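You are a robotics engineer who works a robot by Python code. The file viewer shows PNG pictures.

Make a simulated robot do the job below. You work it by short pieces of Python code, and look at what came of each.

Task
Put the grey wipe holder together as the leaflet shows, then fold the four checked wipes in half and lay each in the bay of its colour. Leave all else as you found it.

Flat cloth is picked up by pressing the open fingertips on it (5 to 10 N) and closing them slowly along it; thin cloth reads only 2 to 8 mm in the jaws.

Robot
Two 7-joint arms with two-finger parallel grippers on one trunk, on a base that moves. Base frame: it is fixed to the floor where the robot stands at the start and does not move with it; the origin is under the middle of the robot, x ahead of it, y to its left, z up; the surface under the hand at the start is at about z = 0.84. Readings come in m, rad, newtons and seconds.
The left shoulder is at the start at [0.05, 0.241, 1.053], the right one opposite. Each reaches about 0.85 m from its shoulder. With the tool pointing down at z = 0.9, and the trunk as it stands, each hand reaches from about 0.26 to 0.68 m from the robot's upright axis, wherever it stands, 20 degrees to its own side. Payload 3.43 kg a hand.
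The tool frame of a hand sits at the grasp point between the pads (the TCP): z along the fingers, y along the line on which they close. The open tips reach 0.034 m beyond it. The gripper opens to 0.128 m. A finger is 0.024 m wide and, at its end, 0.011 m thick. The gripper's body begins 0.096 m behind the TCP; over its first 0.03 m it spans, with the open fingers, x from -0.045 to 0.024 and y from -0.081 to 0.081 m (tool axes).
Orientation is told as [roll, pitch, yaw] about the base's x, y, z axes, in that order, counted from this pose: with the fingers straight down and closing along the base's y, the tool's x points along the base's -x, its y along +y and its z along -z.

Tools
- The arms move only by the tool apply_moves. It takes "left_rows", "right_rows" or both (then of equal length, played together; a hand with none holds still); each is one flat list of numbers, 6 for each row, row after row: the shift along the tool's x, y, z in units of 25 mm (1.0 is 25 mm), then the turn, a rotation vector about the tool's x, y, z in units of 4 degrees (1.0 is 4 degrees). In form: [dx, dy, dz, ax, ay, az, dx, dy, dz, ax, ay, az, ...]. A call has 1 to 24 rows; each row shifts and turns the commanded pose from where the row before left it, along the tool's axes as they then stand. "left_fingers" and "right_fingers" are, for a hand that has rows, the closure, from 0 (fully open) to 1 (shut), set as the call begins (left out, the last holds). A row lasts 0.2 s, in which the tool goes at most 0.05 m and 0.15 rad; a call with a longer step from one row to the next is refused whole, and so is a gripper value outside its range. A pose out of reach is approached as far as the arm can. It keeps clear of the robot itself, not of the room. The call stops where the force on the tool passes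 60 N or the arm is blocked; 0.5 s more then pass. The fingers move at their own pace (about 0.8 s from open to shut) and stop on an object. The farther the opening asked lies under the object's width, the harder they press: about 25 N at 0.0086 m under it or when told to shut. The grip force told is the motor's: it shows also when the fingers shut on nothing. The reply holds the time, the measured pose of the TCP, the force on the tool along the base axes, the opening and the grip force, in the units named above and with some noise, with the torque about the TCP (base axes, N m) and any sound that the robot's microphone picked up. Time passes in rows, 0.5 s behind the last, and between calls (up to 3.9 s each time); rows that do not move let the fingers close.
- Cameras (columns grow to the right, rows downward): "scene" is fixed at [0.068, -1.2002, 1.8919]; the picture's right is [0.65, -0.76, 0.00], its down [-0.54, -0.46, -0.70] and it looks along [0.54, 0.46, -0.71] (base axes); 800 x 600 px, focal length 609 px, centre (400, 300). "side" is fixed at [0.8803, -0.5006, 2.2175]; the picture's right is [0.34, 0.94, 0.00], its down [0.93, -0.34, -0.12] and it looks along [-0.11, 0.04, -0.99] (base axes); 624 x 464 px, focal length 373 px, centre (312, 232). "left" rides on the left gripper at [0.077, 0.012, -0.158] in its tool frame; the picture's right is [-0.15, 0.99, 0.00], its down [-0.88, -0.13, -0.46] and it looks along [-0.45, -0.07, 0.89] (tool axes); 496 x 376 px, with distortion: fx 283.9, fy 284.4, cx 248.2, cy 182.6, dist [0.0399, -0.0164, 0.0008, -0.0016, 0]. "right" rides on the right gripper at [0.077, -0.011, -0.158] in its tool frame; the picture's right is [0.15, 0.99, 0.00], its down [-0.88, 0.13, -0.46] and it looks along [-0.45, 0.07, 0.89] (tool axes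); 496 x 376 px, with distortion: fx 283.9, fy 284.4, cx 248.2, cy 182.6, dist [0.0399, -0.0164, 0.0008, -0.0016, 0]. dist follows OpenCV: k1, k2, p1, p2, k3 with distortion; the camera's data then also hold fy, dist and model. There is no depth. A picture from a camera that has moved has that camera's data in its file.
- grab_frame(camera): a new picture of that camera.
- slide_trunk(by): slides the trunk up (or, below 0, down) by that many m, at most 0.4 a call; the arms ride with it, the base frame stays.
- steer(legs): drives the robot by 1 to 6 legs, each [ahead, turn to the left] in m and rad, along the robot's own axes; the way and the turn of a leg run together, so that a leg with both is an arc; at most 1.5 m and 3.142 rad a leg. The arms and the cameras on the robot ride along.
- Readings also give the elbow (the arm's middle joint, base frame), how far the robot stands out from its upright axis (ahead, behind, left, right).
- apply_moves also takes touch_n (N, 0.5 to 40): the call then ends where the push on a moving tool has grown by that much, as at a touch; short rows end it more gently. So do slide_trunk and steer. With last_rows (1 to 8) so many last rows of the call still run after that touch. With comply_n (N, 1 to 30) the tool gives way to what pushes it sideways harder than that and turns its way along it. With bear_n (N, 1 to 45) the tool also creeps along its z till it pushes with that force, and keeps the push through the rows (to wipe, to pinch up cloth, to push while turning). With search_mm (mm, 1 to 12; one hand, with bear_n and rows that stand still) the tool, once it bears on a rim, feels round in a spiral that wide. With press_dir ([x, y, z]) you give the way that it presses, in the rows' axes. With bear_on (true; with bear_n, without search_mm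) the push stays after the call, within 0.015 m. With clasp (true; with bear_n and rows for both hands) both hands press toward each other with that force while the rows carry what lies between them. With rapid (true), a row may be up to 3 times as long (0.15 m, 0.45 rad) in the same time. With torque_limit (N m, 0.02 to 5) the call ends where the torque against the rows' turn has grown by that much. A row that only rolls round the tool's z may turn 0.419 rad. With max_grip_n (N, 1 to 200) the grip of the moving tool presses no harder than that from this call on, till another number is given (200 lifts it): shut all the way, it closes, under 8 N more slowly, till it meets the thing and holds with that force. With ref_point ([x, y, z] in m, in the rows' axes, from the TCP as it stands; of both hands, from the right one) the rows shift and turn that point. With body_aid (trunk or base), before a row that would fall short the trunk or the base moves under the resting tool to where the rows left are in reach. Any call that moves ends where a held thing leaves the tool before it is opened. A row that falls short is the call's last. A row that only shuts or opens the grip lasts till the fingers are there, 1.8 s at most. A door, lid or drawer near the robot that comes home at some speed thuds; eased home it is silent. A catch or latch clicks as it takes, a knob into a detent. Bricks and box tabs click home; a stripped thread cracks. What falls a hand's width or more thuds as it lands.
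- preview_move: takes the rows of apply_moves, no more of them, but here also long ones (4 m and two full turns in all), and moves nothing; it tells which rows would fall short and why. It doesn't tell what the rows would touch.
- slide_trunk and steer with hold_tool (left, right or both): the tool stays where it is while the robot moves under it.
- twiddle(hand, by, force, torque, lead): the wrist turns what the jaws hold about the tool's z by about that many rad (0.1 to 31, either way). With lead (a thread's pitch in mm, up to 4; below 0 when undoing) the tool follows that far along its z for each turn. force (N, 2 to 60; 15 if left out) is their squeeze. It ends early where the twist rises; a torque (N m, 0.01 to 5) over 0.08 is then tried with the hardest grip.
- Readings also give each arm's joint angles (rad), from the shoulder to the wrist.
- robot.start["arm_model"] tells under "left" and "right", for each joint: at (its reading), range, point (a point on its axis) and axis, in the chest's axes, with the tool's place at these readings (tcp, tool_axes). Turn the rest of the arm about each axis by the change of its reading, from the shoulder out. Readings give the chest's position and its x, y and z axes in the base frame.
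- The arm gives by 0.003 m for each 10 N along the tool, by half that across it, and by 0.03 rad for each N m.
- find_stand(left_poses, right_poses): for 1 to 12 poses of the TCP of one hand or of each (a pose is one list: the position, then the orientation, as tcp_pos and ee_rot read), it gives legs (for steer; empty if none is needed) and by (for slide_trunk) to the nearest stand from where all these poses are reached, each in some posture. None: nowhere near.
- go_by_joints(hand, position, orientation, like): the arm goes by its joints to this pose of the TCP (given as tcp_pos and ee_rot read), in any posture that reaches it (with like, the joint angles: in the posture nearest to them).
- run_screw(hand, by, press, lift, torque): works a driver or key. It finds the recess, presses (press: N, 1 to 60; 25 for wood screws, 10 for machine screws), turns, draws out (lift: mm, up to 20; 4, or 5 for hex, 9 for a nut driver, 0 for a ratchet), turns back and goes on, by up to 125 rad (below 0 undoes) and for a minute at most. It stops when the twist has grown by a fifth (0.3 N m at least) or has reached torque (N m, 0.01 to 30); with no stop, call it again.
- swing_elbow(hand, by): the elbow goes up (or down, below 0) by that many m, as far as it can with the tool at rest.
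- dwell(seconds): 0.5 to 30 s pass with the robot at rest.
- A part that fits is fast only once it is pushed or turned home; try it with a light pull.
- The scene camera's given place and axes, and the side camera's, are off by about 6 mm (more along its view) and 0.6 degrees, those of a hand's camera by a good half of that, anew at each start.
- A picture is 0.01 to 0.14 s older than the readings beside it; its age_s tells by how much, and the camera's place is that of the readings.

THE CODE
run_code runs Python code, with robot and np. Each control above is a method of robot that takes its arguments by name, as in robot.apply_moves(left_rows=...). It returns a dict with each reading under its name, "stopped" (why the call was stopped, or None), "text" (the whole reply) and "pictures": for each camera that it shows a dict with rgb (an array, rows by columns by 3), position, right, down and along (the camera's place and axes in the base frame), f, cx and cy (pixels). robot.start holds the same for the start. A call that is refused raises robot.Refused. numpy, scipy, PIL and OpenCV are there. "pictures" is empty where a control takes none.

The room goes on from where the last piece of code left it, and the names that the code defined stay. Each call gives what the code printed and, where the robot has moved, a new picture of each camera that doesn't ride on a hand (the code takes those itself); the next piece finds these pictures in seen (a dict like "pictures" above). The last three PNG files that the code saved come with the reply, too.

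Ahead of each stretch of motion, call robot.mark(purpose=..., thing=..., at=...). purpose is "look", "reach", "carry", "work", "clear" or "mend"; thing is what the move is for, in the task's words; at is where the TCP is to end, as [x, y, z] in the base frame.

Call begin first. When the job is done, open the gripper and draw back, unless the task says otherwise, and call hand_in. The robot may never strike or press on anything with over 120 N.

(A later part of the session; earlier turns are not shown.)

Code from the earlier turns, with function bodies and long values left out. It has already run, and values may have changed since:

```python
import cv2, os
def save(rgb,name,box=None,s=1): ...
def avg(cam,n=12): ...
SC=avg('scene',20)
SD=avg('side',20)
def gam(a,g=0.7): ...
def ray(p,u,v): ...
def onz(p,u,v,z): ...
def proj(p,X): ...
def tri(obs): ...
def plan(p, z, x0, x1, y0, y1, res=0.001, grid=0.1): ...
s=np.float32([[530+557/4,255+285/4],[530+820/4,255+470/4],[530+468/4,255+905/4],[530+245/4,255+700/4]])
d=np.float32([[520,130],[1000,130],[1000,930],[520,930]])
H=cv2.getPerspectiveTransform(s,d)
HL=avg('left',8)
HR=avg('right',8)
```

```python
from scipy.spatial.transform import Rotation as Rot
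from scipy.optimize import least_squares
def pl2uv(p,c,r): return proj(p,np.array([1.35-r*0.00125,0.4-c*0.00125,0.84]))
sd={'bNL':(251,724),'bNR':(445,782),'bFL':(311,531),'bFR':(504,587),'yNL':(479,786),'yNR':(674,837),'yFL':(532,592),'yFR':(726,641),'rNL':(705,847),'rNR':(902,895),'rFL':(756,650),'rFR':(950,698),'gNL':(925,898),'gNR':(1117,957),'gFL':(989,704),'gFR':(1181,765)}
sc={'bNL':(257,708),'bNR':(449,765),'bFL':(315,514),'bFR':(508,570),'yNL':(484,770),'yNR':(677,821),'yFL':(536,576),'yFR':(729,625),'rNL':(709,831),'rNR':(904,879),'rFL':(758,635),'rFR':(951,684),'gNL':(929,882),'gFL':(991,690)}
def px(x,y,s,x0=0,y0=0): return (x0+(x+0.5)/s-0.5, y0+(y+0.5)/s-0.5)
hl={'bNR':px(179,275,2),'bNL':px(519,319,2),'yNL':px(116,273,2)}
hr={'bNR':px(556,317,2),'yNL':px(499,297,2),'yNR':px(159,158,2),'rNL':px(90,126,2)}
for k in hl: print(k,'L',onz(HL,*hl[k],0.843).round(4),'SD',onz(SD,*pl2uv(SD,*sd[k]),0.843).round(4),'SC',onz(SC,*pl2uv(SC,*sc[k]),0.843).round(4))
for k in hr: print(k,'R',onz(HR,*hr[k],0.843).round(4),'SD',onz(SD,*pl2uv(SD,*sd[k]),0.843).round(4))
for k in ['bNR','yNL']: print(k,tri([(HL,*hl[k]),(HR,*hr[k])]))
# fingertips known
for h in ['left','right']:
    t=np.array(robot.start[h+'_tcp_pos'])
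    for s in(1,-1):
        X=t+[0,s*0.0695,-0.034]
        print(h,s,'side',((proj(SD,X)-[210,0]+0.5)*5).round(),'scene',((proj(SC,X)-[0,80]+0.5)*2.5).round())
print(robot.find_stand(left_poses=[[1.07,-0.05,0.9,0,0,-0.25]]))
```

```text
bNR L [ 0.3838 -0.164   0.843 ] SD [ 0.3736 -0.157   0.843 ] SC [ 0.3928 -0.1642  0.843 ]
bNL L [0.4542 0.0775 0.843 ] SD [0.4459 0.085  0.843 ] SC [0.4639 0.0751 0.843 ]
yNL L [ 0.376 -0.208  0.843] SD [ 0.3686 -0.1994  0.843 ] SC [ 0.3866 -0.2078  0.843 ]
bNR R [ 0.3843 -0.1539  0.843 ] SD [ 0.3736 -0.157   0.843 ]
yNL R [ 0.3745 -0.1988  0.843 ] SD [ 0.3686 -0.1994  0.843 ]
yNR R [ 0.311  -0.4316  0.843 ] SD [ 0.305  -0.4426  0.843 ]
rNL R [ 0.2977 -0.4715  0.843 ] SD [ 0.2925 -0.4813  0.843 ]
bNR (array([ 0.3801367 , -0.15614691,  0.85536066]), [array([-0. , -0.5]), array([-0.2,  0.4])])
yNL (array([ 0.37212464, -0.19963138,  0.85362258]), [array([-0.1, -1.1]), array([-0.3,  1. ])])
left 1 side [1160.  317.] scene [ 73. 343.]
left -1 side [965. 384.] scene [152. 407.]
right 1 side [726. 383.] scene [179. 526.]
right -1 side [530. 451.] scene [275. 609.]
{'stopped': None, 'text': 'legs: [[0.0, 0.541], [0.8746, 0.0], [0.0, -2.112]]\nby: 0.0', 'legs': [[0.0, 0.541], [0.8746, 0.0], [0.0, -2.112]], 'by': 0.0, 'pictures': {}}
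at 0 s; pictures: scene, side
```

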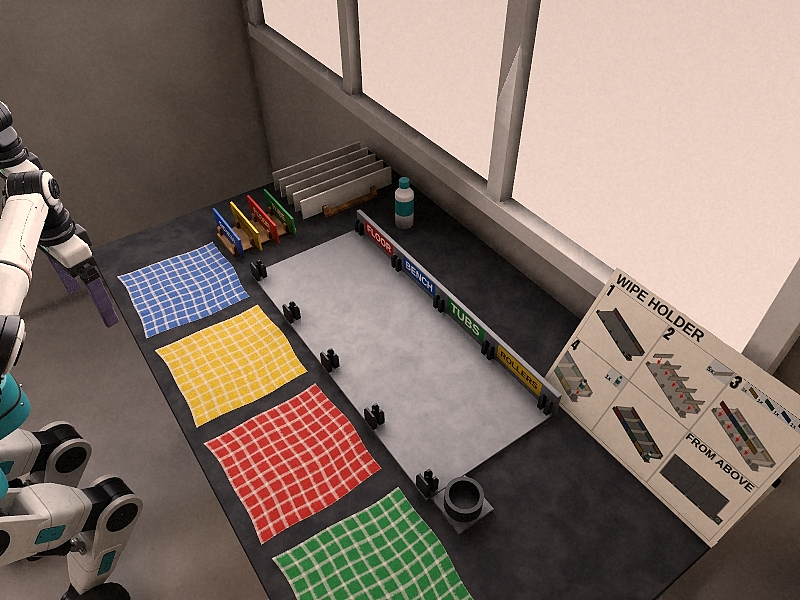

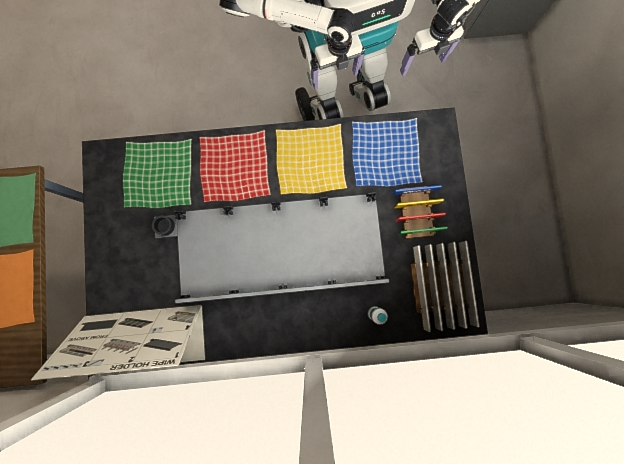

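```python
def adj(p,d):
    q=dict(p); R=Rot.from_rotvec(d[3:6]).as_matrix()
    q['position']=p['position']+d[:3]
    for k in('right','down','along'): q[k]=R@p[k]
    return q
def toolR(rpy): return Rot.from_euler('xyz',rpy).as_matrix()@np.diag([-1.,1,-1])
keys=list(sd)
tl=np.array(robot.start['left_tcp_pos']);tr=np.array(robot.start['right_tcp_pos'])
tips=[(tl+[0,0.0695,-0.034],(1160,310),None),(tl+[0,-0.0695,-0.034],(963,377),None),(tr+[0,0.0695,-0.034],(725,377),(182,527)),(tr+[0,-0.0695,-0.034],(528,443),(279,607))]
def res(x):
    c=[adj(p,x[6*i:6*i+6]) for i,p in enumerate([SD,SC,HL,HR])]
    z=x[24]; r=[]
    for i,s in enumerate([(0.005,0.008),(0.005,0.008),(0.003,0.005),(0.003,0.005)]):
        r+=list(x[6*i:6*i+3]/s[0])+list(x[6*i+3:6*i+6]/s[1])
    r.append((z-0.843)/0.006)
    for j,k in enumerate(keys):
        X=np.array([x[25+2*j],x[26+2*j],z])
        r+=list((proj(c[0],X)-pl2uv(SD,*sd[k]))/0.5)
        if k in sc: r+=list((proj(c[1],X)-pl2uv(SC,*sc[k]))/0.7)
        if k in hl: r+=list((proj(c[2],X)-hl[k])/0.7)
        if k in hr: r+=list((proj(c[3],X)-hr[k])/0.7)
    for X,a,b in tips:
        r+=list((proj(c[0],X)-px(*a,5,210,0))/0.8)
        if b: r+=list((proj(c[1],X)-px(*b,2.5,0,80))/1.5)
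    return np.array(r)
x0=np.concatenate([np.zeros(24),[0.843]]+[onz(SD,*pl2uv(SD,*sd[k]),0.843)[:2] for k in keys])
s=least_squares(res,x0); print(s.cost,s.x[:24].reshape(4,6).round(4),s.x[24])
dSD,dSC=s.x[:6].copy(),s.x[6:12].copy()
SDc=adj(SD,dSD);SCc=adj(SC,dSC)
a=onz(SDc,*pl2uv(SD,130,716),0.84);b=onz(SDc,*pl2uv(SD,1243,1004),0.84)
print(a,b,np.degrees(np.arctan2(-(a-b)[0],(a-b)[1])))
TH=np.arctan2(-(a-b)[0],(a-b)[1])
RT=Rot.from_euler('z',TH).as_matrix()
def T2B(p): return np.asarray(p,float)@RT.T
def B2T(p): return np.asarray(p,float)@RT
print('edge',B2T(a),B2T(b))
for j,k in enumerate(keys): print(k,B2T([s.x[25+2*j],s.x[26+2*j],0.84]).round(3))
def planT(p,z,u0,u1,v0,v1,res=0.001,grid=0.05,g=0.7):
    us=np.arange(u1,u0,-res); vs=np.arange(v1,v0,-res)
    U,V=np.meshgrid(us,vs,indexing='ij')
    uv=proj(p,T2B(np.stack([U,V,np.full_like(U,z)],-1))).astype(np.float32)
    im=cv2.remap(np.asarray(p['rgb'],np.float32),uv[...,0],uv[...,1],cv2.INTER_CUBIC)
    im=np.ascontiguousarray(gam(np.clip(im,0,255),g).astype(np.uint8))
    if grid:
        o=im.copy()
        for x in np.arange(np.ceil(u0/grid)*grid,u1,grid):
            r=int(round((u1-x)/res)); cv2.line(o,(0,r),(im.shape[1],r),(0,255,255),1); cv2.putText(im,'%.3f'%x,(2,r-2),0,0.4,(255,255,0),1);cv2.putText(o,'%.3f'%x,(2,r-2),0,0.4,(255,255,0),1)
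        for y in np.arange(np.ceil(v0/grid)*grid,v1,grid):
            c=int(round((v1-y)/res)); cv2.line(o,(c,0),(c,im.shape[0]),(0,255,255),1); cv2.putText(im,'%.3f'%y,(c+2,12),0,0.4,(255,255,0),1);cv2.putText(o,'%.3f'%y,(c+2,12),0,0.4,(255,255,0),1)
        im=(0.65*im+0.35*o).astype(np.uint8)
    return im
save(planT(SDc,0.845,0.35,1.27,-1.0,0.4,0.001,0.1),'a.png');save(planT(SCc,0.845,0.35,1.27,-1.0,0.4,0.001,0.1),'b.png')
```

```text
21.143978701334177 [[-0.0024 -0.0011  0.     -0.0006 -0.0062 -0.0015]
 [ 0.0015  0.001  -0.001   0.0044  0.0095  0.0004]
 [ 0.0005  0.0023 -0.0002  0.0027 -0.0005  0.001 ]
 [-0.0002 -0.0033  0.0053 -0.0086 -0.0006  0.0053]] 0.8437071935287556
[0.46322466 0.23457421 0.84      ] [ 0.10275857 -1.15242032  0.84      ] -14.568315556734309
edge [0.38932782 0.34354911 0.84      ] [ 0.38932782 -1.08952088  0.84      ]
bNL [0.42  0.193 0.84 ]
bNR [ 0.412 -0.058  0.84 ]
bFL [0.671 0.181 0.84 ]
bFR [ 0.664 -0.069  0.84 ]
yNL [ 0.416 -0.102  0.84 ]
yNR [ 0.415 -0.349  0.84 ]
yFL [ 0.666 -0.104  0.84 ]
yFR [ 0.667 -0.353  0.84 ]
rNL [ 0.412 -0.391  0.84 ]
rNR [ 0.417 -0.642  0.84 ]
rFL [ 0.664 -0.391  0.84 ]
rFR [ 0.666 -0.639  0.84 ]
gNL [ 0.421 -0.673  0.84 ]
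gNR [ 0.408 -0.921  0.84 ]
gFL [ 0.671 -0.689  0.84 ]
gFR [ 0.659 -0.939  0.84 ]
at 0 s; pictures: a.png, b.png
```

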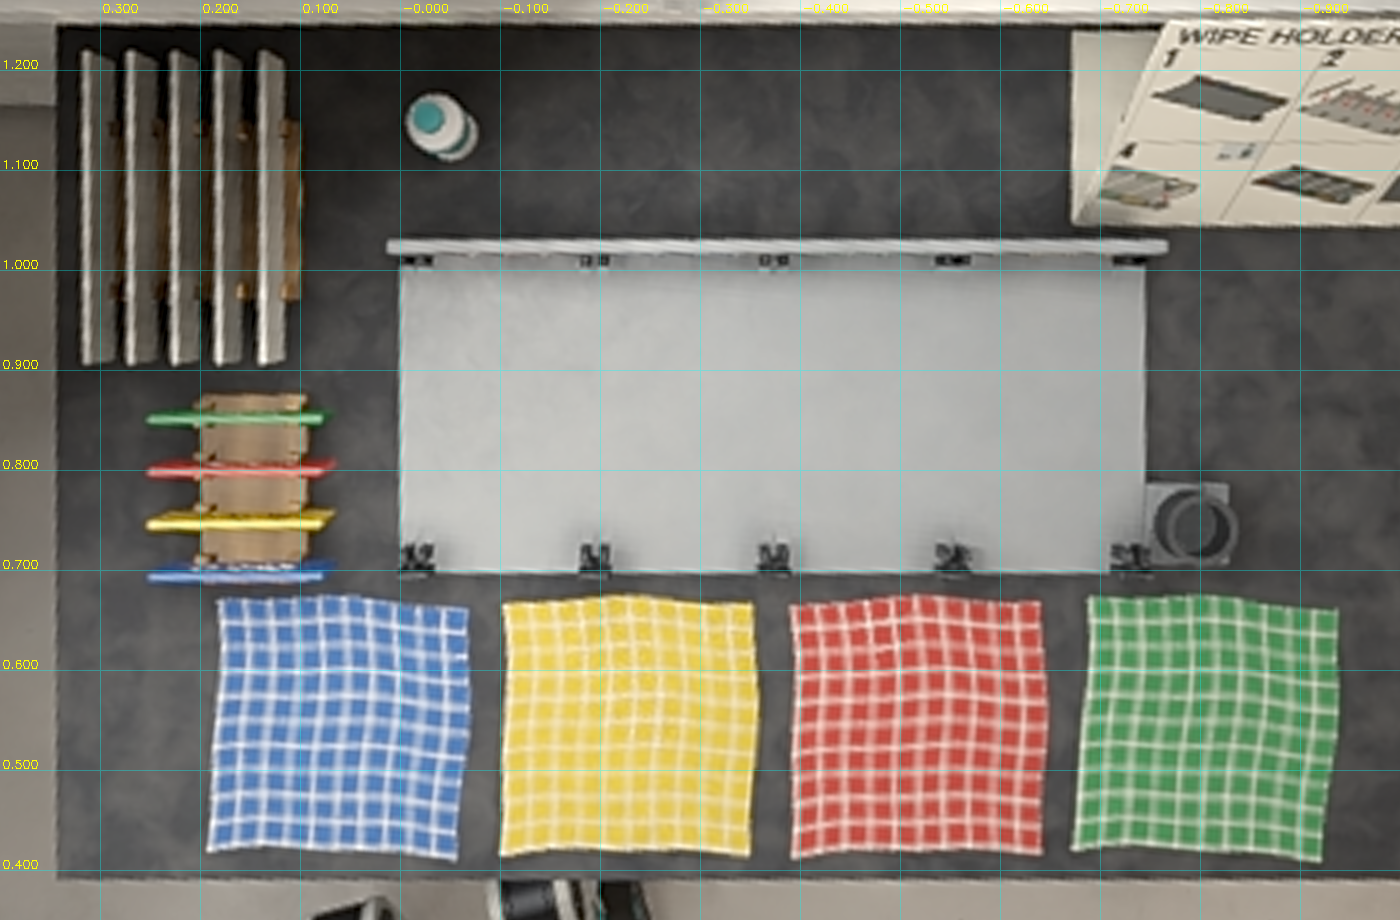

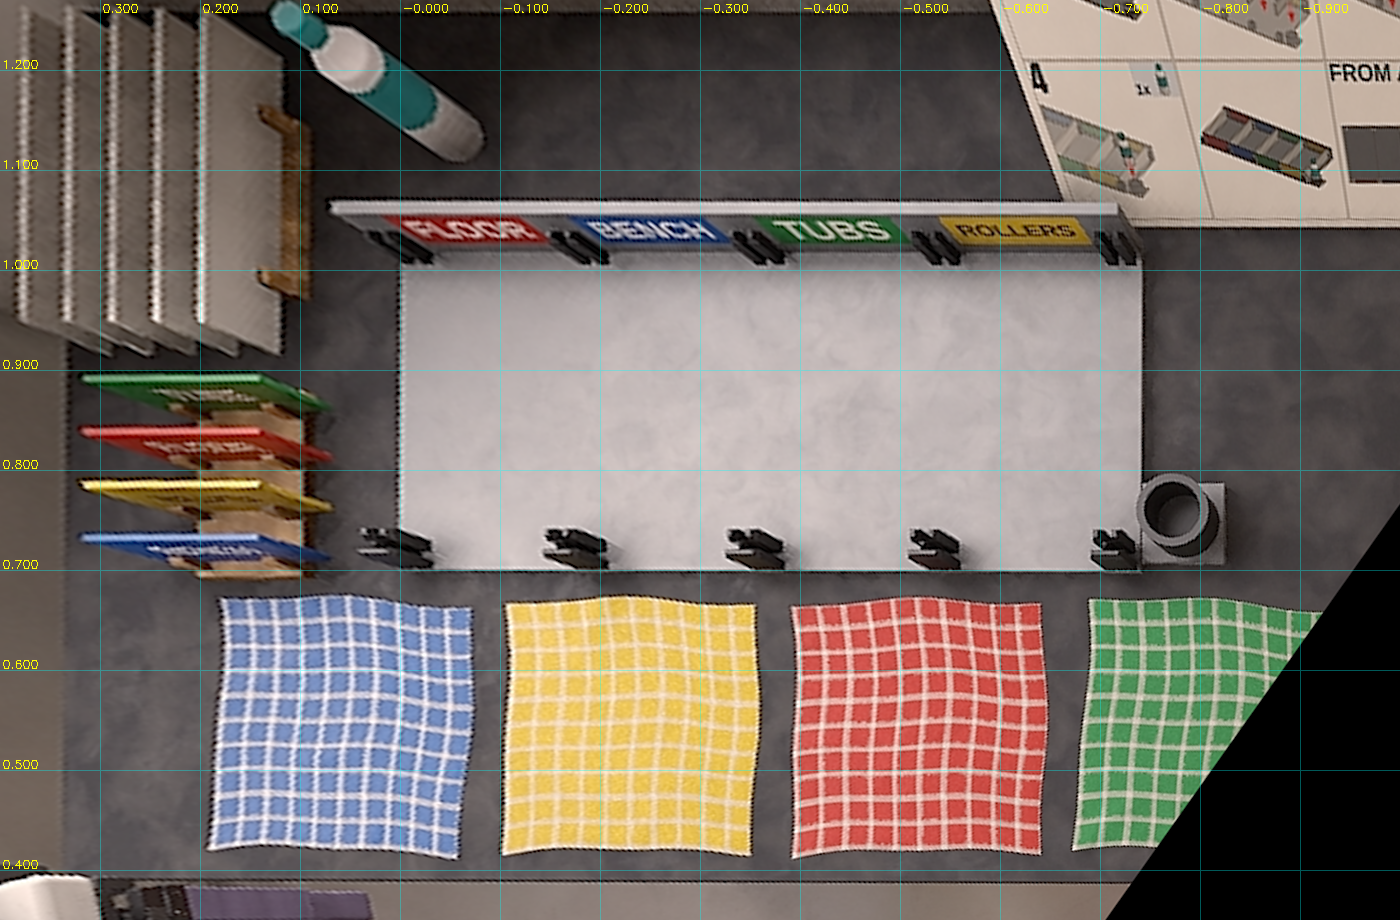

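```python
def pT(p,c,r): return proj(p,T2B([1.27-r*0.001,0.4-c*0.001,0.845]))
def t2(a,b): 
    X,e=tri([(SDc,*pT(SDc,*a)),(SCc,*pT(SCc,*b))]); return B2T(X).round(4),e
F={'wall0 near':((262,364),(200,322)),'wall1 near':((218,364),(156,322)),'wall2':((174,364),(111,322)),'wall3':((130,364),(66,322)),'wall4':((86,364),(21,322)),
'green L':((149,419),(82,379)),'green R':((323,418),(262,379)),'red L':((149,471),(82,432)),'red R':((323,470),(262,431)),'yel L':((149,524),(82,485)),'yel R':((323,523),(262,485)),'blue L':((149,577),(82,538)),'blue R':((323,577),(262,538)),
'back L':((388,246),(331,206)),'back R':((1167,246),(1117,209)),'cap':((428,117),(287,15)),'cup':((1201,525),(1176,510))}
for k,(a,b) in F.items(): print(k,*t2(a,b))
# belly
print('screw',tri([(SDc,*px(877,215,5,210,0)),(SCc,*px(57,788,2.5,0,80))]),tri([(SDc,*px(930,173,5,210,0)),(SCc,*px(57,788,2.5,0,80))]))
print('knee R',tri([(SDc,*px(548,575,5,210,0)),(SCc,*px(305,1092,2.5,0,80))]),'knee L',tri([(SDc,*px(790,503,5,210,0)),(SCc,*px(178,950,2.5,0,80))]))
for z in (0.7,0.75,0.8,0.85,0.9): print(z,'belly front',onz(SDc,*px(850,250,5,210,0),z).round(3),onz(SCc,*px(75,820,2.5,0,80),z).round(3),'chest front',onz(SDc,*px(850,135,5,210,0),z+0.15).round(3))
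save(gam(SC['rgb'],0.5),'a.png',(355,390,455,505),10)
save(gam(SC['rgb'],0.5),'b.png',(470,330,570,425),10)
save(gam(SD['rgb'],0.5),'c.png',(260,185,390,300),10)
```

```text
wall0 near [0.9108 0.118  0.9099] [array([-0.2,  0.4]), array([-0.7, -0.1])]
wall1 near [0.9109 0.1599 0.9095] [array([-0.2,  0.5]), array([-0.7, -0.1])]
wall2 [0.9108 0.2018 0.9098] [array([-0.2,  0.5]), array([-0.7, -0.1])]
wall3 [0.9108 0.2437 0.91  ] [array([-0.2,  0.4]), array([-0.6, -0.1])]
wall4 [0.9107 0.2855 0.9102] [array([-0.2,  0.4]), array([-0.6, -0.1])]
green L [0.8575 0.2258 0.9113] [array([-0.1,  0.1]), array([-0.2, -0. ])]
green R [0.8585 0.0606 0.9087] [array([-0.1,  0.2]), array([-0.4, -0. ])]
red L [0.8079 0.2258 0.9113] [array([-0.1,  0.1]), array([-0.2, -0. ])]
red R [0.8093 0.0604 0.9092] [array([-0.2,  0.3]), array([-0.5, -0.1])]
yel L [0.7579 0.2255 0.9117] [array([-0.1,  0.2]), array([-0.3, -0.1])]
yel R [0.7587 0.0604 0.9091] [array([-0.1,  0.3]), array([-0.5, -0.1])]
blue L [0.7079 0.2251 0.9122] [array([-0.1,  0.3]), array([-0.4, -0.1])]
blue R [0.7081 0.0598 0.9101] [array([-0.2,  0.5]), array([-0.8, -0.1])]
back L [ 1.0227e+00 -9.0000e-04  9.0590e-01] [array([-0.1,  0.3]), array([-0.4, -0. ])]
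back R [ 1.0208 -0.7432  0.9076] [array([ 0.3, -0.3]), array([ 0.7, -0.1])]
cap [ 1.1363 -0.0528  0.9837] [array([-0.2,  0.4]), array([-0.6,  0. ])]
cup [ 0.7493 -0.7878  0.8766] [array([ 0.2, -0.3]), array([ 0.7, -0. ])]
screw (array([0.10468738, 0.09210758, 0.721675  ]), [array([-4.9, 12.3]), array([-23.2,  -5.4])]) (array([0.09551351, 0.13421782, 0.70822625]), [array([-7.7, 17.5]), array([-32.3,  -8.8])])
knee R (array([ 0.13138642, -0.1875059 ,  0.39185435]), [array([-0.1,  0.3]), array([-0.6, -0. ])]) knee L (array([0.13379164, 0.08041067, 0.37207499]), [array([ 0.1, -0.2]), array([0.5, 0. ])])
0.7 belly front [0.07  0.108 0.7  ] [0.127 0.008 0.7  ] chest front [0.06  0.082 0.85 ]
0.75 belly front [0.097 0.087 0.75 ] [ 0.125 -0.043  0.75 ] chest front [0.09  0.061 0.9  ]
0.8 belly front [0.123 0.067 0.8  ] [ 0.122 -0.093  0.8  ] chest front [0.12 0.04 0.95]
0.85 belly front [0.15  0.047 0.85 ] [ 0.12  -0.144  0.85 ] chest front [0.15  0.018 1.   ]
0.9 belly front [0.177 0.027 0.9  ] [ 0.118 -0.195  0.9  ] chest front [ 0.18  -0.003  1.05 ]
at 0 s; pictures: a.png, b.png, c.png
```

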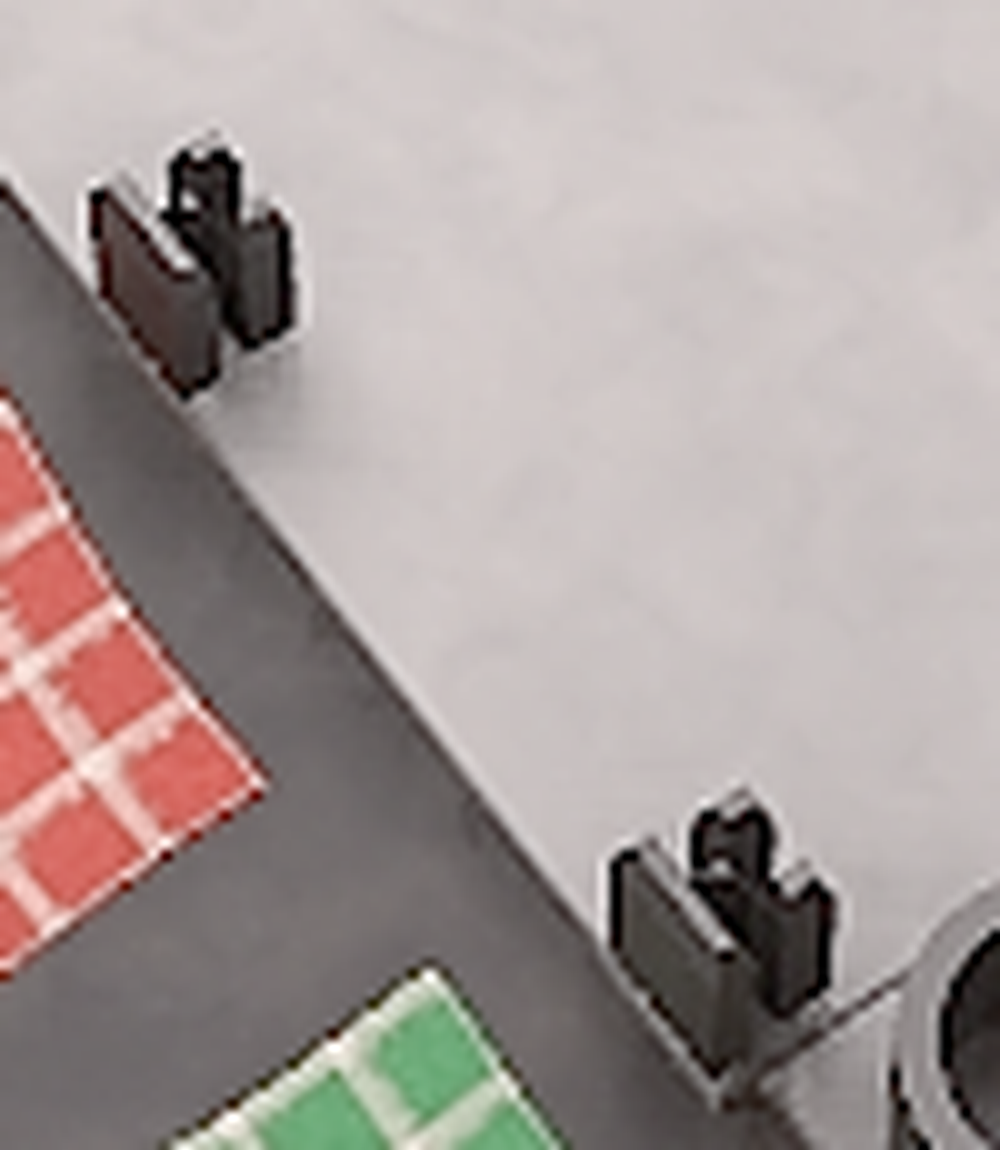

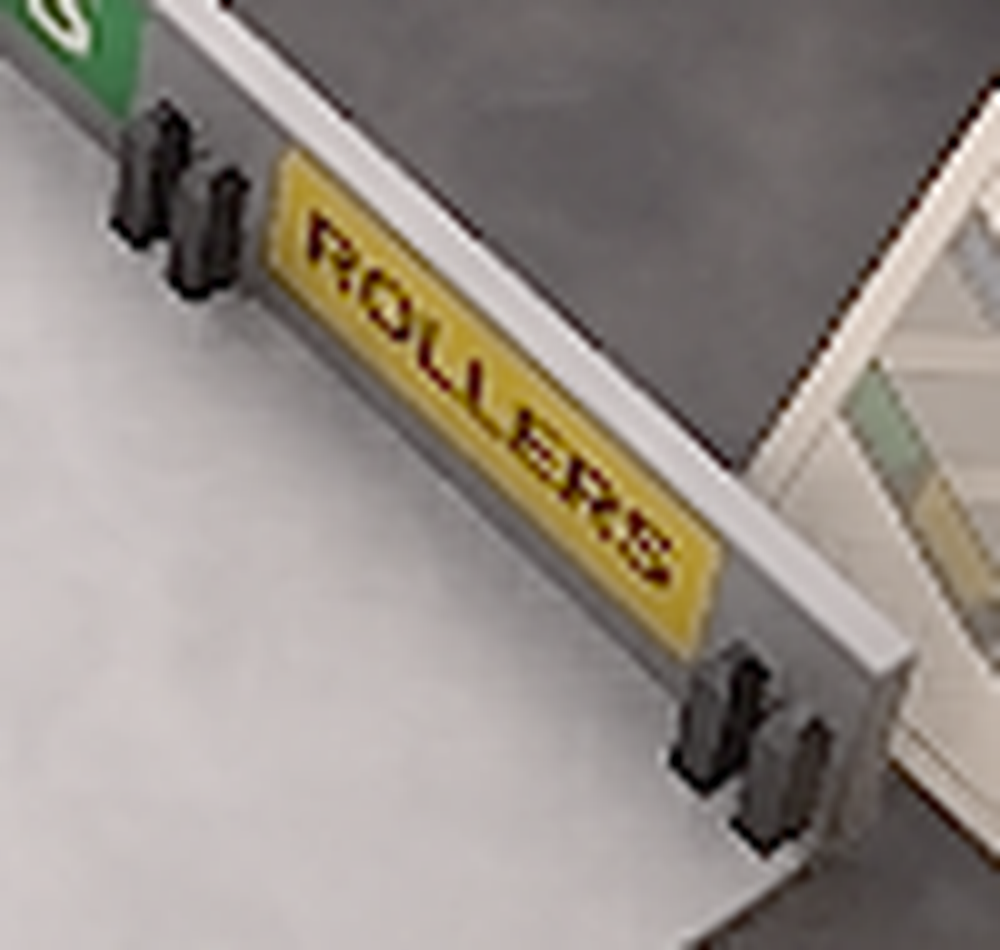

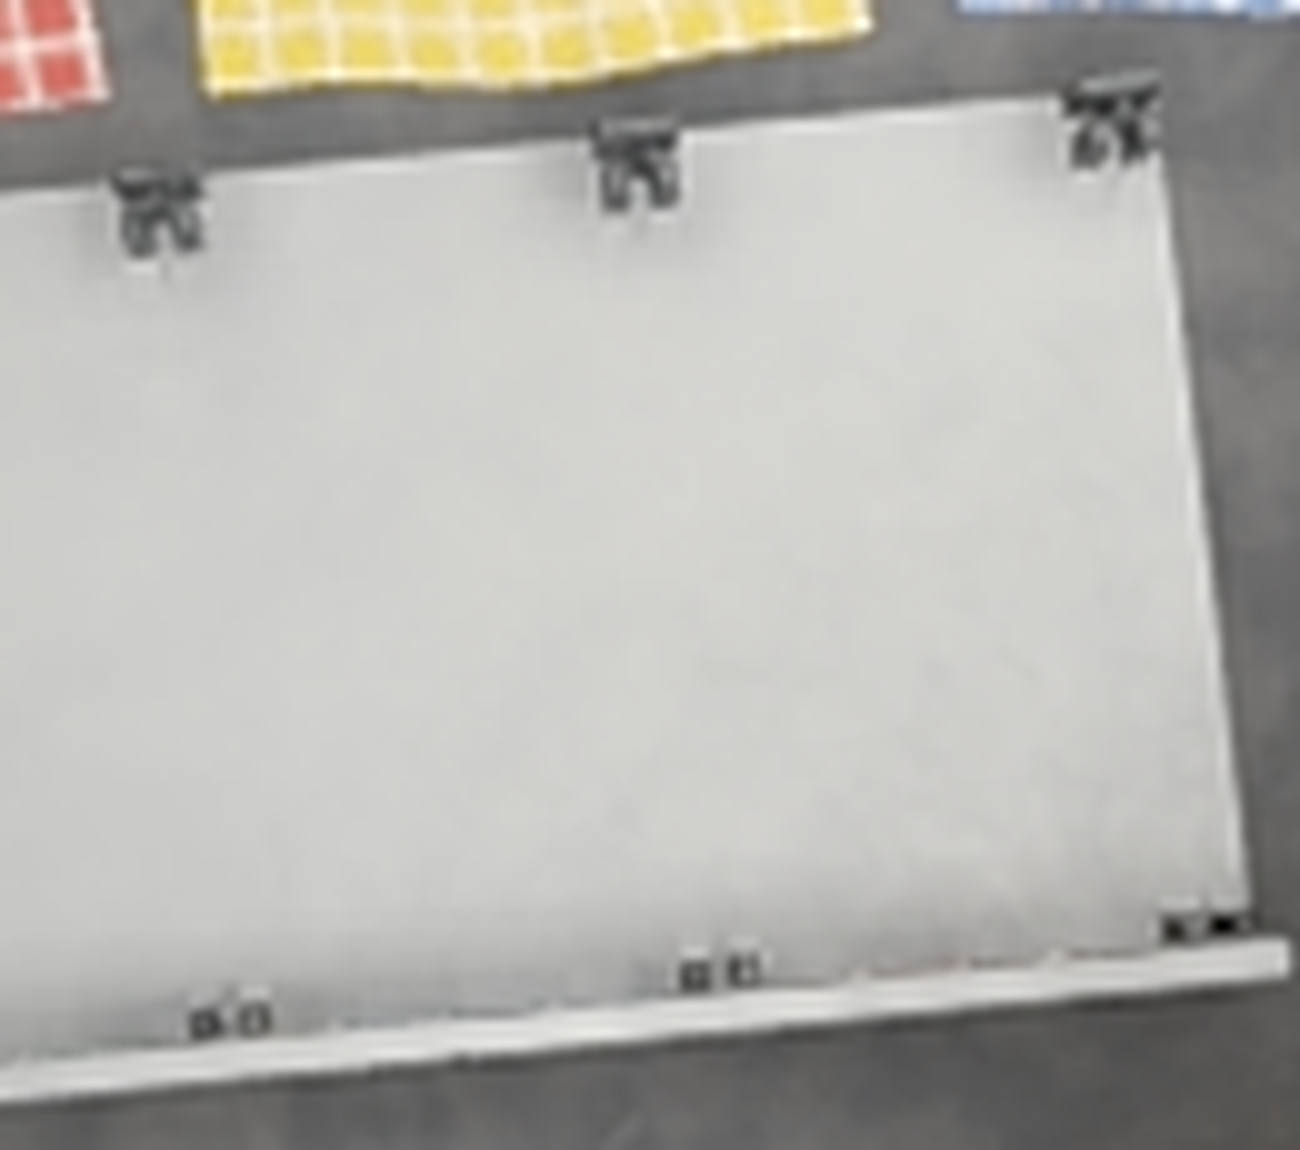

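```python
def rpy(R): return Rot.from_matrix(R@np.diag([-1.,1,-1])).as_euler('xyz')
def RTool(yaw=0,tilt=0,tdir=0):
    # table frame: fingers down, yaw about vertical (deg), then fingers leaned by tilt toward horizontal direction tdir (deg, 0=+u)
    ax=np.array([np.sin(np.radians(tdir)),-np.cos(np.radians(tdir)),0])
    return RT@Rot.from_rotvec(ax*np.radians(tilt)).as_matrix()@Rot.from_euler('z',np.radians(yaw)).as_matrix()@np.diag([-1.,1,-1])
def pose(p,R): return [float(a) for a in list(T2B(p))+list(rpy(R))]
def endstand(legs,s=(0,0,0)):
    x,y,h=s
    for a,t in legs:
        if abs(t)<1e-6: x+=a*np.cos(h);y+=a*np.sin(h)
        else: x+=a/t*(np.sin(h+t)-np.sin(h)); y+=-a/t*(np.cos(h+t)-np.cos(h))
        h+=t
    return x,y,h
def fs(L=None,R=None):
    kw={}
    if L: kw['left_poses']=L
    if R: kw['right_poses']=R
    r=robot.find_stand(**kw)
    if r.get('legs') is None: return None
    x,y,h=endstand(r['legs']); return B2T([x,y,0])[:2].round(3),round(np.degrees(h-TH),1),r['by']
print(B2T(RTool(0,30)[:,2]))
for u in (0.75,0.8,0.85,0.9,0.95,1.0):
    print(u,'left down',fs([pose([u,-0.37,0.9],RTool())]),'both',fs([pose([u,-0.27,0.9],RTool())],[pose([u,-0.47,0.9],RTool())]))
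for t in (0,20,40):
    print(t,fs([pose([0.86,v,0.9],RTool(0,t)) for v in(-0.015,-0.37,-0.73)]), fs([pose([0.86,v,0.9],RTool(0,t)) for v in(-0.015,-0.2)]+[pose([1.05,v,0.9],RTool(0,t)) for v in(0.118,0.285)]))
```

```text
[ 5.00000000e-01  1.13691237e-17 -8.66025404e-01]
0.75 left down (array([ 0.258, -0.398]), np.float64(-0.4), 0.1) both (array([ 0.24 , -0.325]), np.float64(-0.4), 0.1)
0.8 left down (array([ 0.167, -0.344]), np.float64(-45.5), 0.0) both (array([ 0.258, -0.398]), np.float64(-0.4), 0.1)
0.85 left down (array([ 0.202, -0.18 ]), np.float64(-75.4), 0.0) both (array([ 0.258, -0.398]), np.float64(-0.4), 0.1)
0.9 left down (array([ 0.202, -0.18 ]), np.float64(-75.4), 0.0) both None
0.95 left down (array([ 0.205, -0.489]), np.float64(-75.4), 0.0) both None
1.0 left down (array([ 0.205, -0.489]), np.float64(-75.4), 0.0) both None
0 None None
20 (array([ 0.186, -0.417]), np.float64(-75.4), 0.0) None
40 (array([ 0.167, -0.344]), np.float64(-75.4), 0.0) (array([ 0.164, -0.035]), np.float64(-45.4), 0.0)
at 0 s; pictures: scene, side
```

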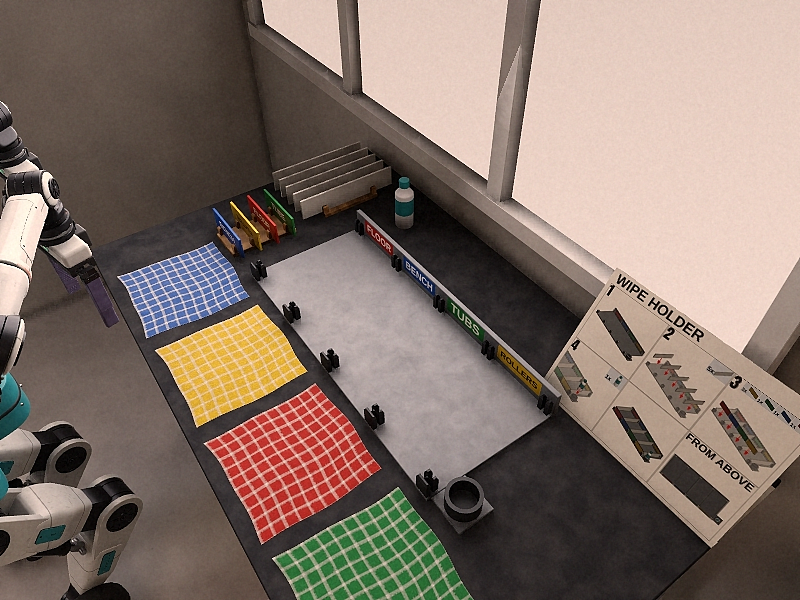

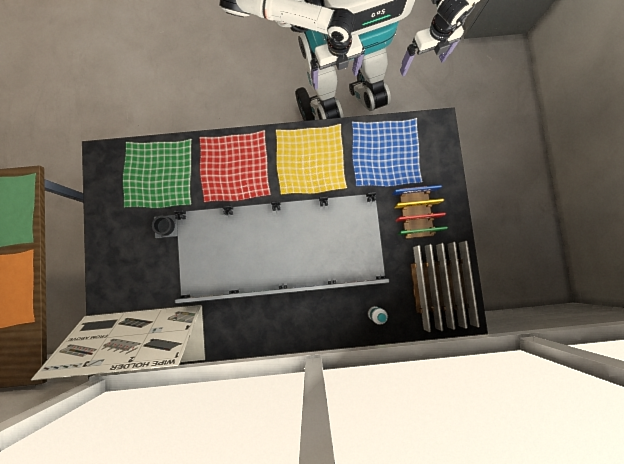

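```python
AM=robot.start['arm_model']
def rotm(a,t):
    K=np.array([[0,-a[2],a[1]],[a[2],0,-a[0]],[-a[1],a[0],0]]); return np.eye(3)+np.sin(t)*K+(1-np.cos(t))*K@K
AMn={h:dict(at=np.array(m['at']),pt=np.array(m['point']),ax=np.array(m['axis'])/np.linalg.norm(m['axis'],axis=1)[:,None],tcp=np.array(m['tcp']),R=np.array(m['tool_axes']).T,rg=np.array(m['range'])) for h,m in AM.items()}
def fk(h,q,full=False):
    m=AMn[h]; R=np.eye(3); t=np.zeros(3); pts=[];axs=[]
    for i in range(7):
        pts.append(R@m['pt'][i]+t); axs.append(R@m['ax'][i])
        Ri=rotm(m['ax'][i],q[i]-m['at'][i]); t=t+R@(m['pt'][i]-Ri@m['pt'][i]); R=R@Ri
    p=R@m['tcp']+t; Rt=R@m['R']
    return (p,Rt,np.array(pts),np.array(axs)) if full else (p,Rt)
def ik(h,p,R,q0,it=120,ns=0.05):
    m=AMn[h]; q=np.array(q0,float); mid=m['rg'].mean(1); hw=(m['rg'][:,1]-m['rg'][:,0])/2
    for k in range(it):
        pp,RR,pts,axs=fk(h,q,True)
        e=np.r_[p-pp,0.3*Rot.from_matrix(R@RR.T).as_rotvec()]
        J=np.vstack([np.cross(axs,pp-pts).T,0.3*axs.T])
        Ji=J.T@np.linalg.inv(J@J.T+1e-4*np.eye(6))
        g=-((q-mid)/hw)**5*(ns*4 if k<it-15 else 0)
        dq=Ji@e+(np.eye(7)-Ji@J)@g
        dq*=min(1,0.3/max(1e-9,np.abs(dq).max()))
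        q=np.clip(q+dq,m['rg'][:,0]+0.02,m['rg'][:,1]-0.02)
    pp,RR=fk(h,q); return q,np.linalg.norm(p-pp),Rot.from_matrix(R@RR.T).magnitude()
def inchest(pT_,RB,st):
    u,v,hd,z=st; Rc=RT@rotm(np.array([0,0,1.]),np.radians(hd)); c=T2B([u,v,z])
    return Rc.T@(T2B(pT_)-c),Rc.T@RB
def chk(h,st,poses,q0,pr=True):
    q=q0;out=[]
    for p,R in poses:
        q,e,a=ik(h,*inchest(p,R,st),q)
        pts=fk(h,q,True)[2]
        if pr: print(np.round(p,3),'q',q.round(2),'err %.3f %.2f'%(e,a),'elbow z %.2f'%(pts[3][2]+st[3]),'d %.3f'%np.linalg.norm(pts[5]-pts[1]))
        out.append((q,e,a))
    return out
for yaw in (0,180):
  for name,q0 in (('cur',AMn['left']['at']),('fam1',[0.2,2.0,0,1.2,0,1.2,0])):
    print(yaw,name)
    R=RTool(yaw,35)
    chk('left',(0.19,0.02,-90,1.0535),[([0.866,-0.37,1.0],R),([0.866,-0.015,0.9],R),([1.05,0.118,0.9],R),([1.05,0.285,0.9],R),([1.05,0.285,0.98],R),([0.866,-0.37,0.9],R)],q0)
```

```text
0 cur
[ 0.866 -0.37   1.   ] q [ 1.9   1.42 -1.51  1.5   0.93 -1.94  1.4 ] err 0.000 0.00 elbow z 1.08 d 0.474
[ 0.866 -0.015  0.9  ] q [ 1.87  2.55 -1.41  2.25  1.   -1.66  0.99] err 0.054 0.12 elbow z 0.99 d 0.299
[1.05  0.118 0.9  ] q [ 2.    2.43 -1.25  1.31  0.89 -1.45  0.25] err 0.000 0.00 elbow z 0.97 d 0.507
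[1.05  0.285 0.9  ] q [ 2.12  2.21 -0.43  0.79  0.29 -1.52 -0.52] err 0.000 0.00 elbow z 0.98 d 0.578
[1.05  0.285 0.98 ] q [ 1.8   2.06  0.09  0.67  0.03 -1.6  -0.58] err 0.000 0.00 elbow z 1.04 d 0.589
[ 0.866 -0.37   0.9  ] q [ 1.49  1.5  -1.36  1.59  0.95 -1.73  1.57] err 0.000 0.00 elbow z 1.05 d 0.455
0 fam1
[ 0.866 -0.37   1.   ] q [-0.14  2.18 -0.06  1.5  -1.57  1.4  -1.56] err 0.000 0.00 elbow z 1.22 d 0.474
[ 0.866 -0.015  0.9  ] q [ 1.68  2.55 -1.42  2.26 -2.07  1.51 -2.06] err 0.066 0.15 elbow z 1.03 d 0.297
[1.05  0.118 0.9  ] q [ 1.26  2.52 -1.59  1.31 -1.53  0.88 -2.69] err 0.000 0.00 elbow z 1.13 d 0.507
[1.05  0.285 0.9  ] q [ 1.57  2.53 -1.4   0.79 -1.58  1.09 -2.98] err 0.000 0.36 elbow z 1.06 d 0.578
[1.05  0.285 0.98 ] q [ 1.42  2.48 -1.19  0.67 -1.58  1.24 -2.98] err 0.000 0.40 elbow z 1.10 d 0.589
[ 0.866 -0.37   0.9  ] q [ 1.46  1.5  -1.32  1.59 -2.19  1.73 -1.57] err 0.000 0.00 elbow z 1.05 d 0.455
180 cur
[ 0.866 -0.37   1.   ] q [ 1.92  1.42 -1.53  1.5   0.94 -1.94 -1.74] err 0.000 0.00 elbow z 1.08 d 0.474
[ 0.866 -0.015  0.9  ] q [ 1.78  2.55 -1.41  2.25  1.04 -1.59 -2.11] err 0.060 0.14 elbow z 1.01 d 0.298
[1.05  0.118 0.9  ] q [ 1.45  2.52 -1.5   1.32  1.42 -1.03 -2.7 ] err 0.000 0.00 elbow z 1.08 d 0.507
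[1.05  0.285 0.9  ] q [ 1.58  2.53 -1.38  0.79  1.54 -1.1  -2.98] err 0.000 0.36 elbow z 1.06 d 0.578
[1.05  0.285 0.98 ] q [ 1.43  2.47 -1.17  0.67  1.53 -1.26 -2.98] err 0.000 0.39 elbow z 1.09 d 0.589
[ 0.866 -0.37   0.9  ] q [ 1.36  1.5  -1.22  1.59  0.94 -1.74 -1.57] err 0.000 0.00 elbow z 1.05 d 0.455
180 fam1
[ 0.866 -0.37   1.   ] q [-0.14  2.18 -0.06  1.5  -1.57  1.4   1.58] err 0.000 0.00 elbow z 1.22 d 0.474
[ 0.866 -0.015  0.9  ] q [ 1.77  2.55 -1.41  2.25 -2.1   1.58  1.04] err 0.060 0.14 elbow z 1.01 d 0.298
[1.05  0.118 0.9  ] q [ 1.44  2.52 -1.5   1.32 -1.72  1.03  0.44] err 0.000 0.00 elbow z 1.09 d 0.507
[1.05  0.285 0.9  ] q [ 1.64  2.52 -1.28  0.79 -1.73  1.16 -0.2 ] err 0.000 0.00 elbow z 1.04 d 0.578
[1.05  0.285 0.98 ] q [ 1.47  2.46 -1.08  0.67 -1.72  1.3  -0.24] err 0.000 0.00 elbow z 1.08 d 0.589
[ 0.866 -0.37   0.9  ] q [ 1.49  1.5  -1.36  1.59 -2.19  1.73  1.57] err 0.000 0.00 elbow z 1.05 d 0.455
at 0 s; pictures: none, as the robot has not moved
```

```python
import time
t0=time.time(); best={}
rng=np.random.default_rng(0)
n=0
while time.time()-t0<50:
    u=rng.uniform(0.8,1.04); v=rng.uniform(-0.6,0.0); z=rng.choice([0.9,1.0,1.08,1.15])
    r=fs([pose([u,v,z],RTool())]); n+=1
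    if r is None: continue
    k=(float(r[1]),r[2]); 
    if -0.9<r[0][1]<0.15: best[k]=max(best.get(k,0),r[0][0])
print(n)
for k in sorted(best): print(k,best[k])
```

```text
158
(-75.4, 0.0) 0.205
(-75.4, 0.1) 0.17
(-45.5, 0.0) 0.167
(-45.4, 0.0) 0.183
(-45.4, 0.1) 0.164
(-15.5, 0.1) 0.223
(-0.4, 0.1) 0.261
at 0 s; pictures: scene, side
```

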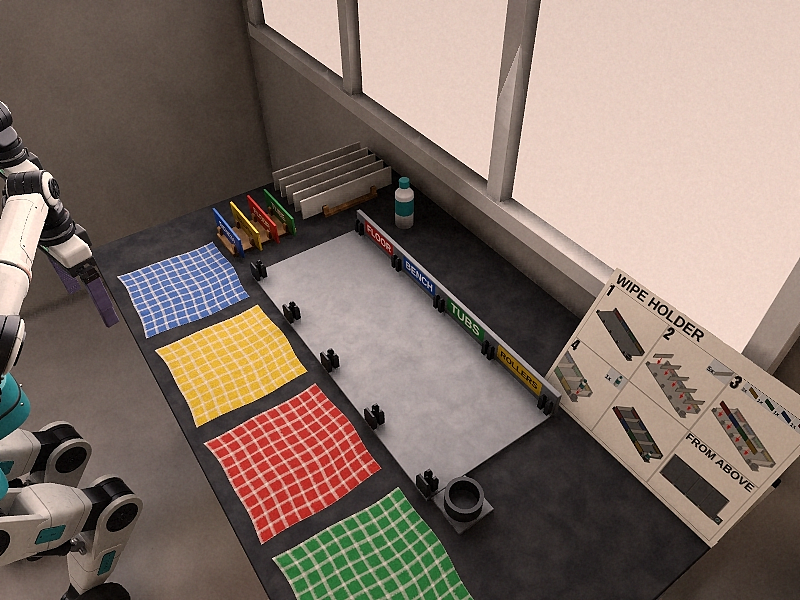

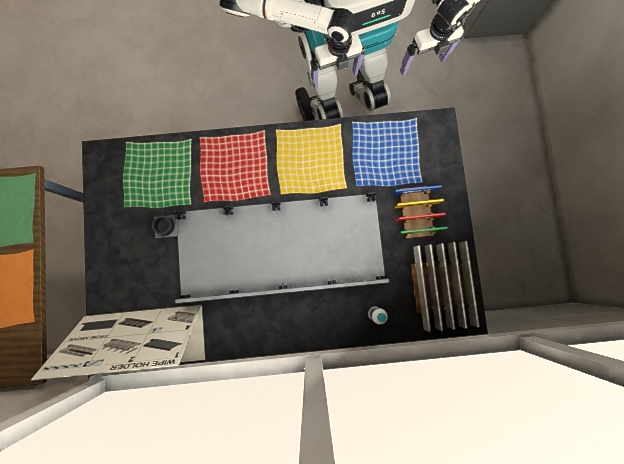

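```python
SV=[-0.015,-0.1935,-0.372,-0.5505,-0.729]; RV=[0.118,0.160,0.202,0.244,0.2855]
q0=AMn['left']['at']
def summ(h,st,poses,q0):
    o=chk(h,st,poses,q0,False); m=AMn[h]
    mg=min(np.min(np.minimum(q-m['rg'][:,0],m['rg'][:,1]-q)) for q,_,_ in o)
    return 'err %.3f margin %.2f minq4 %.2f'%(max(e for _,e,_ in o),mg,min(q[3] for q,_,_ in o))
for z in (1.0535,1.11,1.15):
  for t in (25,30):
    R=RTool(0,t)
    for v0,pairs in ((0.13,[(4,0),(3,1),(2,2)]),(-0.04,[(1,3)])):
        for a,b in pairs:
            print(z,t,v0,a,b,summ('left',(0.18,v0,-90,z),[([0.86,-0.15,1.0],R),([1.055,RV[a],0.98],R),([1.055,RV[a],0.903],R),([0.86,SV[b],0.98],R),([0.86,SV[b],0.9],R)],q0))
for yaw in (-90,90):
    R=RTool(yaw,0); print('fronts',yaw)
    chk('left',(0.18,-0.13,-90,1.11),[([0.8,-0.3,1.0],RTool(yaw/2,10)),([0.858,0.143,0.98],R),([0.708,0.143,0.9],R),([0.71,-0.104,0.98],R),([0.71,-0.104,0.9],R),([0.71,-0.283,0.9],R),([0.71,-0.64,0.98],R)],q0)
```

```text
1.0535 25 0.13 4 0 err 0.000 margin 0.21 minq4 0.67
1.0535 25 0.13 3 1 err 0.000 margin 0.26 minq4 0.81
1.0535 25 0.13 2 2 err 0.000 margin 0.27 minq4 0.75
1.0535 25 -0.04 1 3 err 0.000 margin 0.15 minq4 0.39
1.0535 30 0.13 4 0 err 0.000 margin 0.20 minq4 0.87
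1.0535 30 0.13 3 1 err 0.000 margin 0.13 minq4 0.98
1.0535 30 0.13 2 2 err 0.000 margin 0.22 minq4 0.87
1.0535 30 -0.04 1 3 err 0.000 margin 0.14 minq4 0.68
1.11 25 0.13 4 0 err 0.000 margin 0.22 minq4 0.79
1.11 25 0.13 3 1 err 0.000 margin 0.24 minq4 0.91
1.11 25 0.13 2 2 err 0.000 margin 0.26 minq4 0.86
1.11 25 -0.04 1 3 err 0.000 margin 0.14 minq4 0.58
1.11 30 0.13 4 0 err 0.000 margin 0.19 minq4 0.95
1.11 30 0.13 3 1 err 0.000 margin 0.17 minq4 1.06
1.11 30 0.13 2 2 err 0.000 margin 0.19 minq4 0.96
1.11 30 -0.04 1 3 err 0.000 margin 0.12 minq4 0.79
1.15 25 0.13 4 0 err 0.000 margin 0.22 minq4 0.83
1.15 25 0.13 3 1 err 0.000 margin 0.22 minq4 0.95
1.15 25 0.13 2 2 err 0.000 margin 0.25 minq4 0.90
1.15 25 -0.04 1 3 err 0.000 margin 0.13 minq4 0.64
1.15 30 0.13 4 0 err 0.000 margin 0.15 minq4 0.98
1.15 30 0.13 3 1 err 0.000 margin 0.15 minq4 1.09
1.15 30 0.13 2 2 err 0.000 margin 0.19 minq4 0.99
1.15 30 -0.04 1 3 err 0.000 margin 0.11 minq4 0.82
fronts -90
[ 0.8 -0.3  1. ] q [ 1.04  2.31 -1.    1.94  1.78 -1.55  0.52] err 0.000 0.00 elbow z 1.22 d 0.379
[0.858 0.143 0.98 ] q [ 1.54  2.55 -1.21  1.06  1.42 -1.89 -1.67] err 0.085 0.16 elbow z 1.12 d 0.547
[0.708 0.143 0.9  ] q [ 2.08  2.55 -0.6   2.07  1.8  -1.99 -1.27] err 0.394 1.12 elbow z 1.00 d 0.345
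[ 0.71  -0.104  0.98 ] q [ 1.76  2.55 -1.11  2.22  1.77 -1.99 -0.56] err 0.098 0.28 elbow z 1.07 d 0.306
[ 0.71  -0.104  0.9  ] q [ 1.64  2.55 -1.45  2.34  1.62 -1.72 -0.64] err 0.119 0.43 elbow z 1.10 d 0.275
[ 0.71  -0.283  0.9  ] q [ 1.16  2.35 -1.33  2.22  1.77 -1.36 -0.12] err 0.000 0.00 elbow z 1.20 d 0.308
[ 0.71 -0.64  0.98] q [ 1.85  1.04 -1.66  1.01  1.61 -1.77 -0.04] err 0.000 0.00 elbow z 1.16 d 0.553
fronts 90
[ 0.8 -0.3  1. ] q [ 1.01  2.32 -0.99  1.94  1.8  -1.52  2.08] err 0.000 0.00 elbow z 1.23 d 0.379
[0.858 0.143 0.98 ] q [ 1.09  2.55 -1.77  1.08  2.14 -1.47  1.39] err 0.101 0.21 elbow z 1.22 d 0.543
[0.708 0.143 0.9  ] q [ 0.6   2.55 -2.48  1.71  2.84 -0.78  0.85] err 0.063 0.36 elbow z 1.31 d 0.431
[ 0.71  -0.104  0.98 ] q [ 0.23  2.55 -1.75  2.26  2.84 -0.97  1.54] err 0.178 0.71 elbow z 1.35 d 0.296
[ 0.71  -0.104  0.9  ] q [ 0.26  2.55 -1.83  2.28  2.78 -0.56  1.62] err 0.106 0.33 elbow z 1.35 d 0.290
[ 0.71  -0.283  0.9  ] q [ 0.53  2.52 -1.19  2.22  2.11 -0.87  2.81] err 0.000 0.00 elbow z 1.32 d 0.308
[ 0.71 -0.64  0.98] q [-0.8   2.32  0.39  1.01  2.29 -1.42  2.97] err 0.000 0.00 elbow z 1.25 d 0.553
at 0 s; pictures: none, as the robot has not moved
```

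```python
np.set_printoptions(precision=4,suppress=True,linewidth=160)
for h in('left','right'):
    p,R,pts,axs=fk(h,np.zeros(7),True); print(p,R,pts,axs,sep='\n')
```

```text
[ 0.0499  0.2412 -0.846 ]
[[-1.     -0.     -0.    ]
 [-0.      1.      0.0001]
 [ 0.      0.0001 -1.    ]]
[[ 0.05    0.1767  0.    ]
 [ 0.05    0.2411  0.    ]
 [ 0.0499  0.2411 -0.093 ]
 [ 0.0699  0.2411 -0.31  ]
 [ 0.0499  0.2412 -0.406 ]
 [ 0.0499  0.2411 -0.61  ]
 [ 0.05    0.2412 -0.665 ]]
[[ 0.     -1.      0.    ]
 [ 1.      0.      0.    ]
 [-0.0001  0.      1.    ]
 [-0.0001 -1.      0.    ]
 [-0.     -0.      1.    ]
 [ 0.     -1.     -0.0001]
 [ 0.     -0.0001  1.    ]]
[ 0.05   -0.2413 -0.846 ]
[[-1.     -0.0001  0.0001]
 [-0.0001  1.      0.    ]
 [ 0.     -0.     -1.    ]]
[[ 0.05   -0.1768  0.    ]
 [ 0.05   -0.2412  0.    ]
 [ 0.0501 -0.2413 -0.093 ]
 [ 0.07   -0.2413 -0.31  ]
 [ 0.05   -0.2412 -0.406 ]
 [ 0.05   -0.2413 -0.61  ]
 [ 0.05   -0.2413 -0.665 ]]
[[ 0.     -1.      0.    ]
 [-1.      0.     -0.0001]
 [ 0.0002  0.0001 -1.    ]
 [ 0.0001 -1.     -0.    ]
 [ 0.0001  0.     -1.    ]
 [-0.     -1.      0.    ]
 [ 0.0001  0.     -1.    ]]
at 0 s; pictures: none, as the robot has not moved
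```

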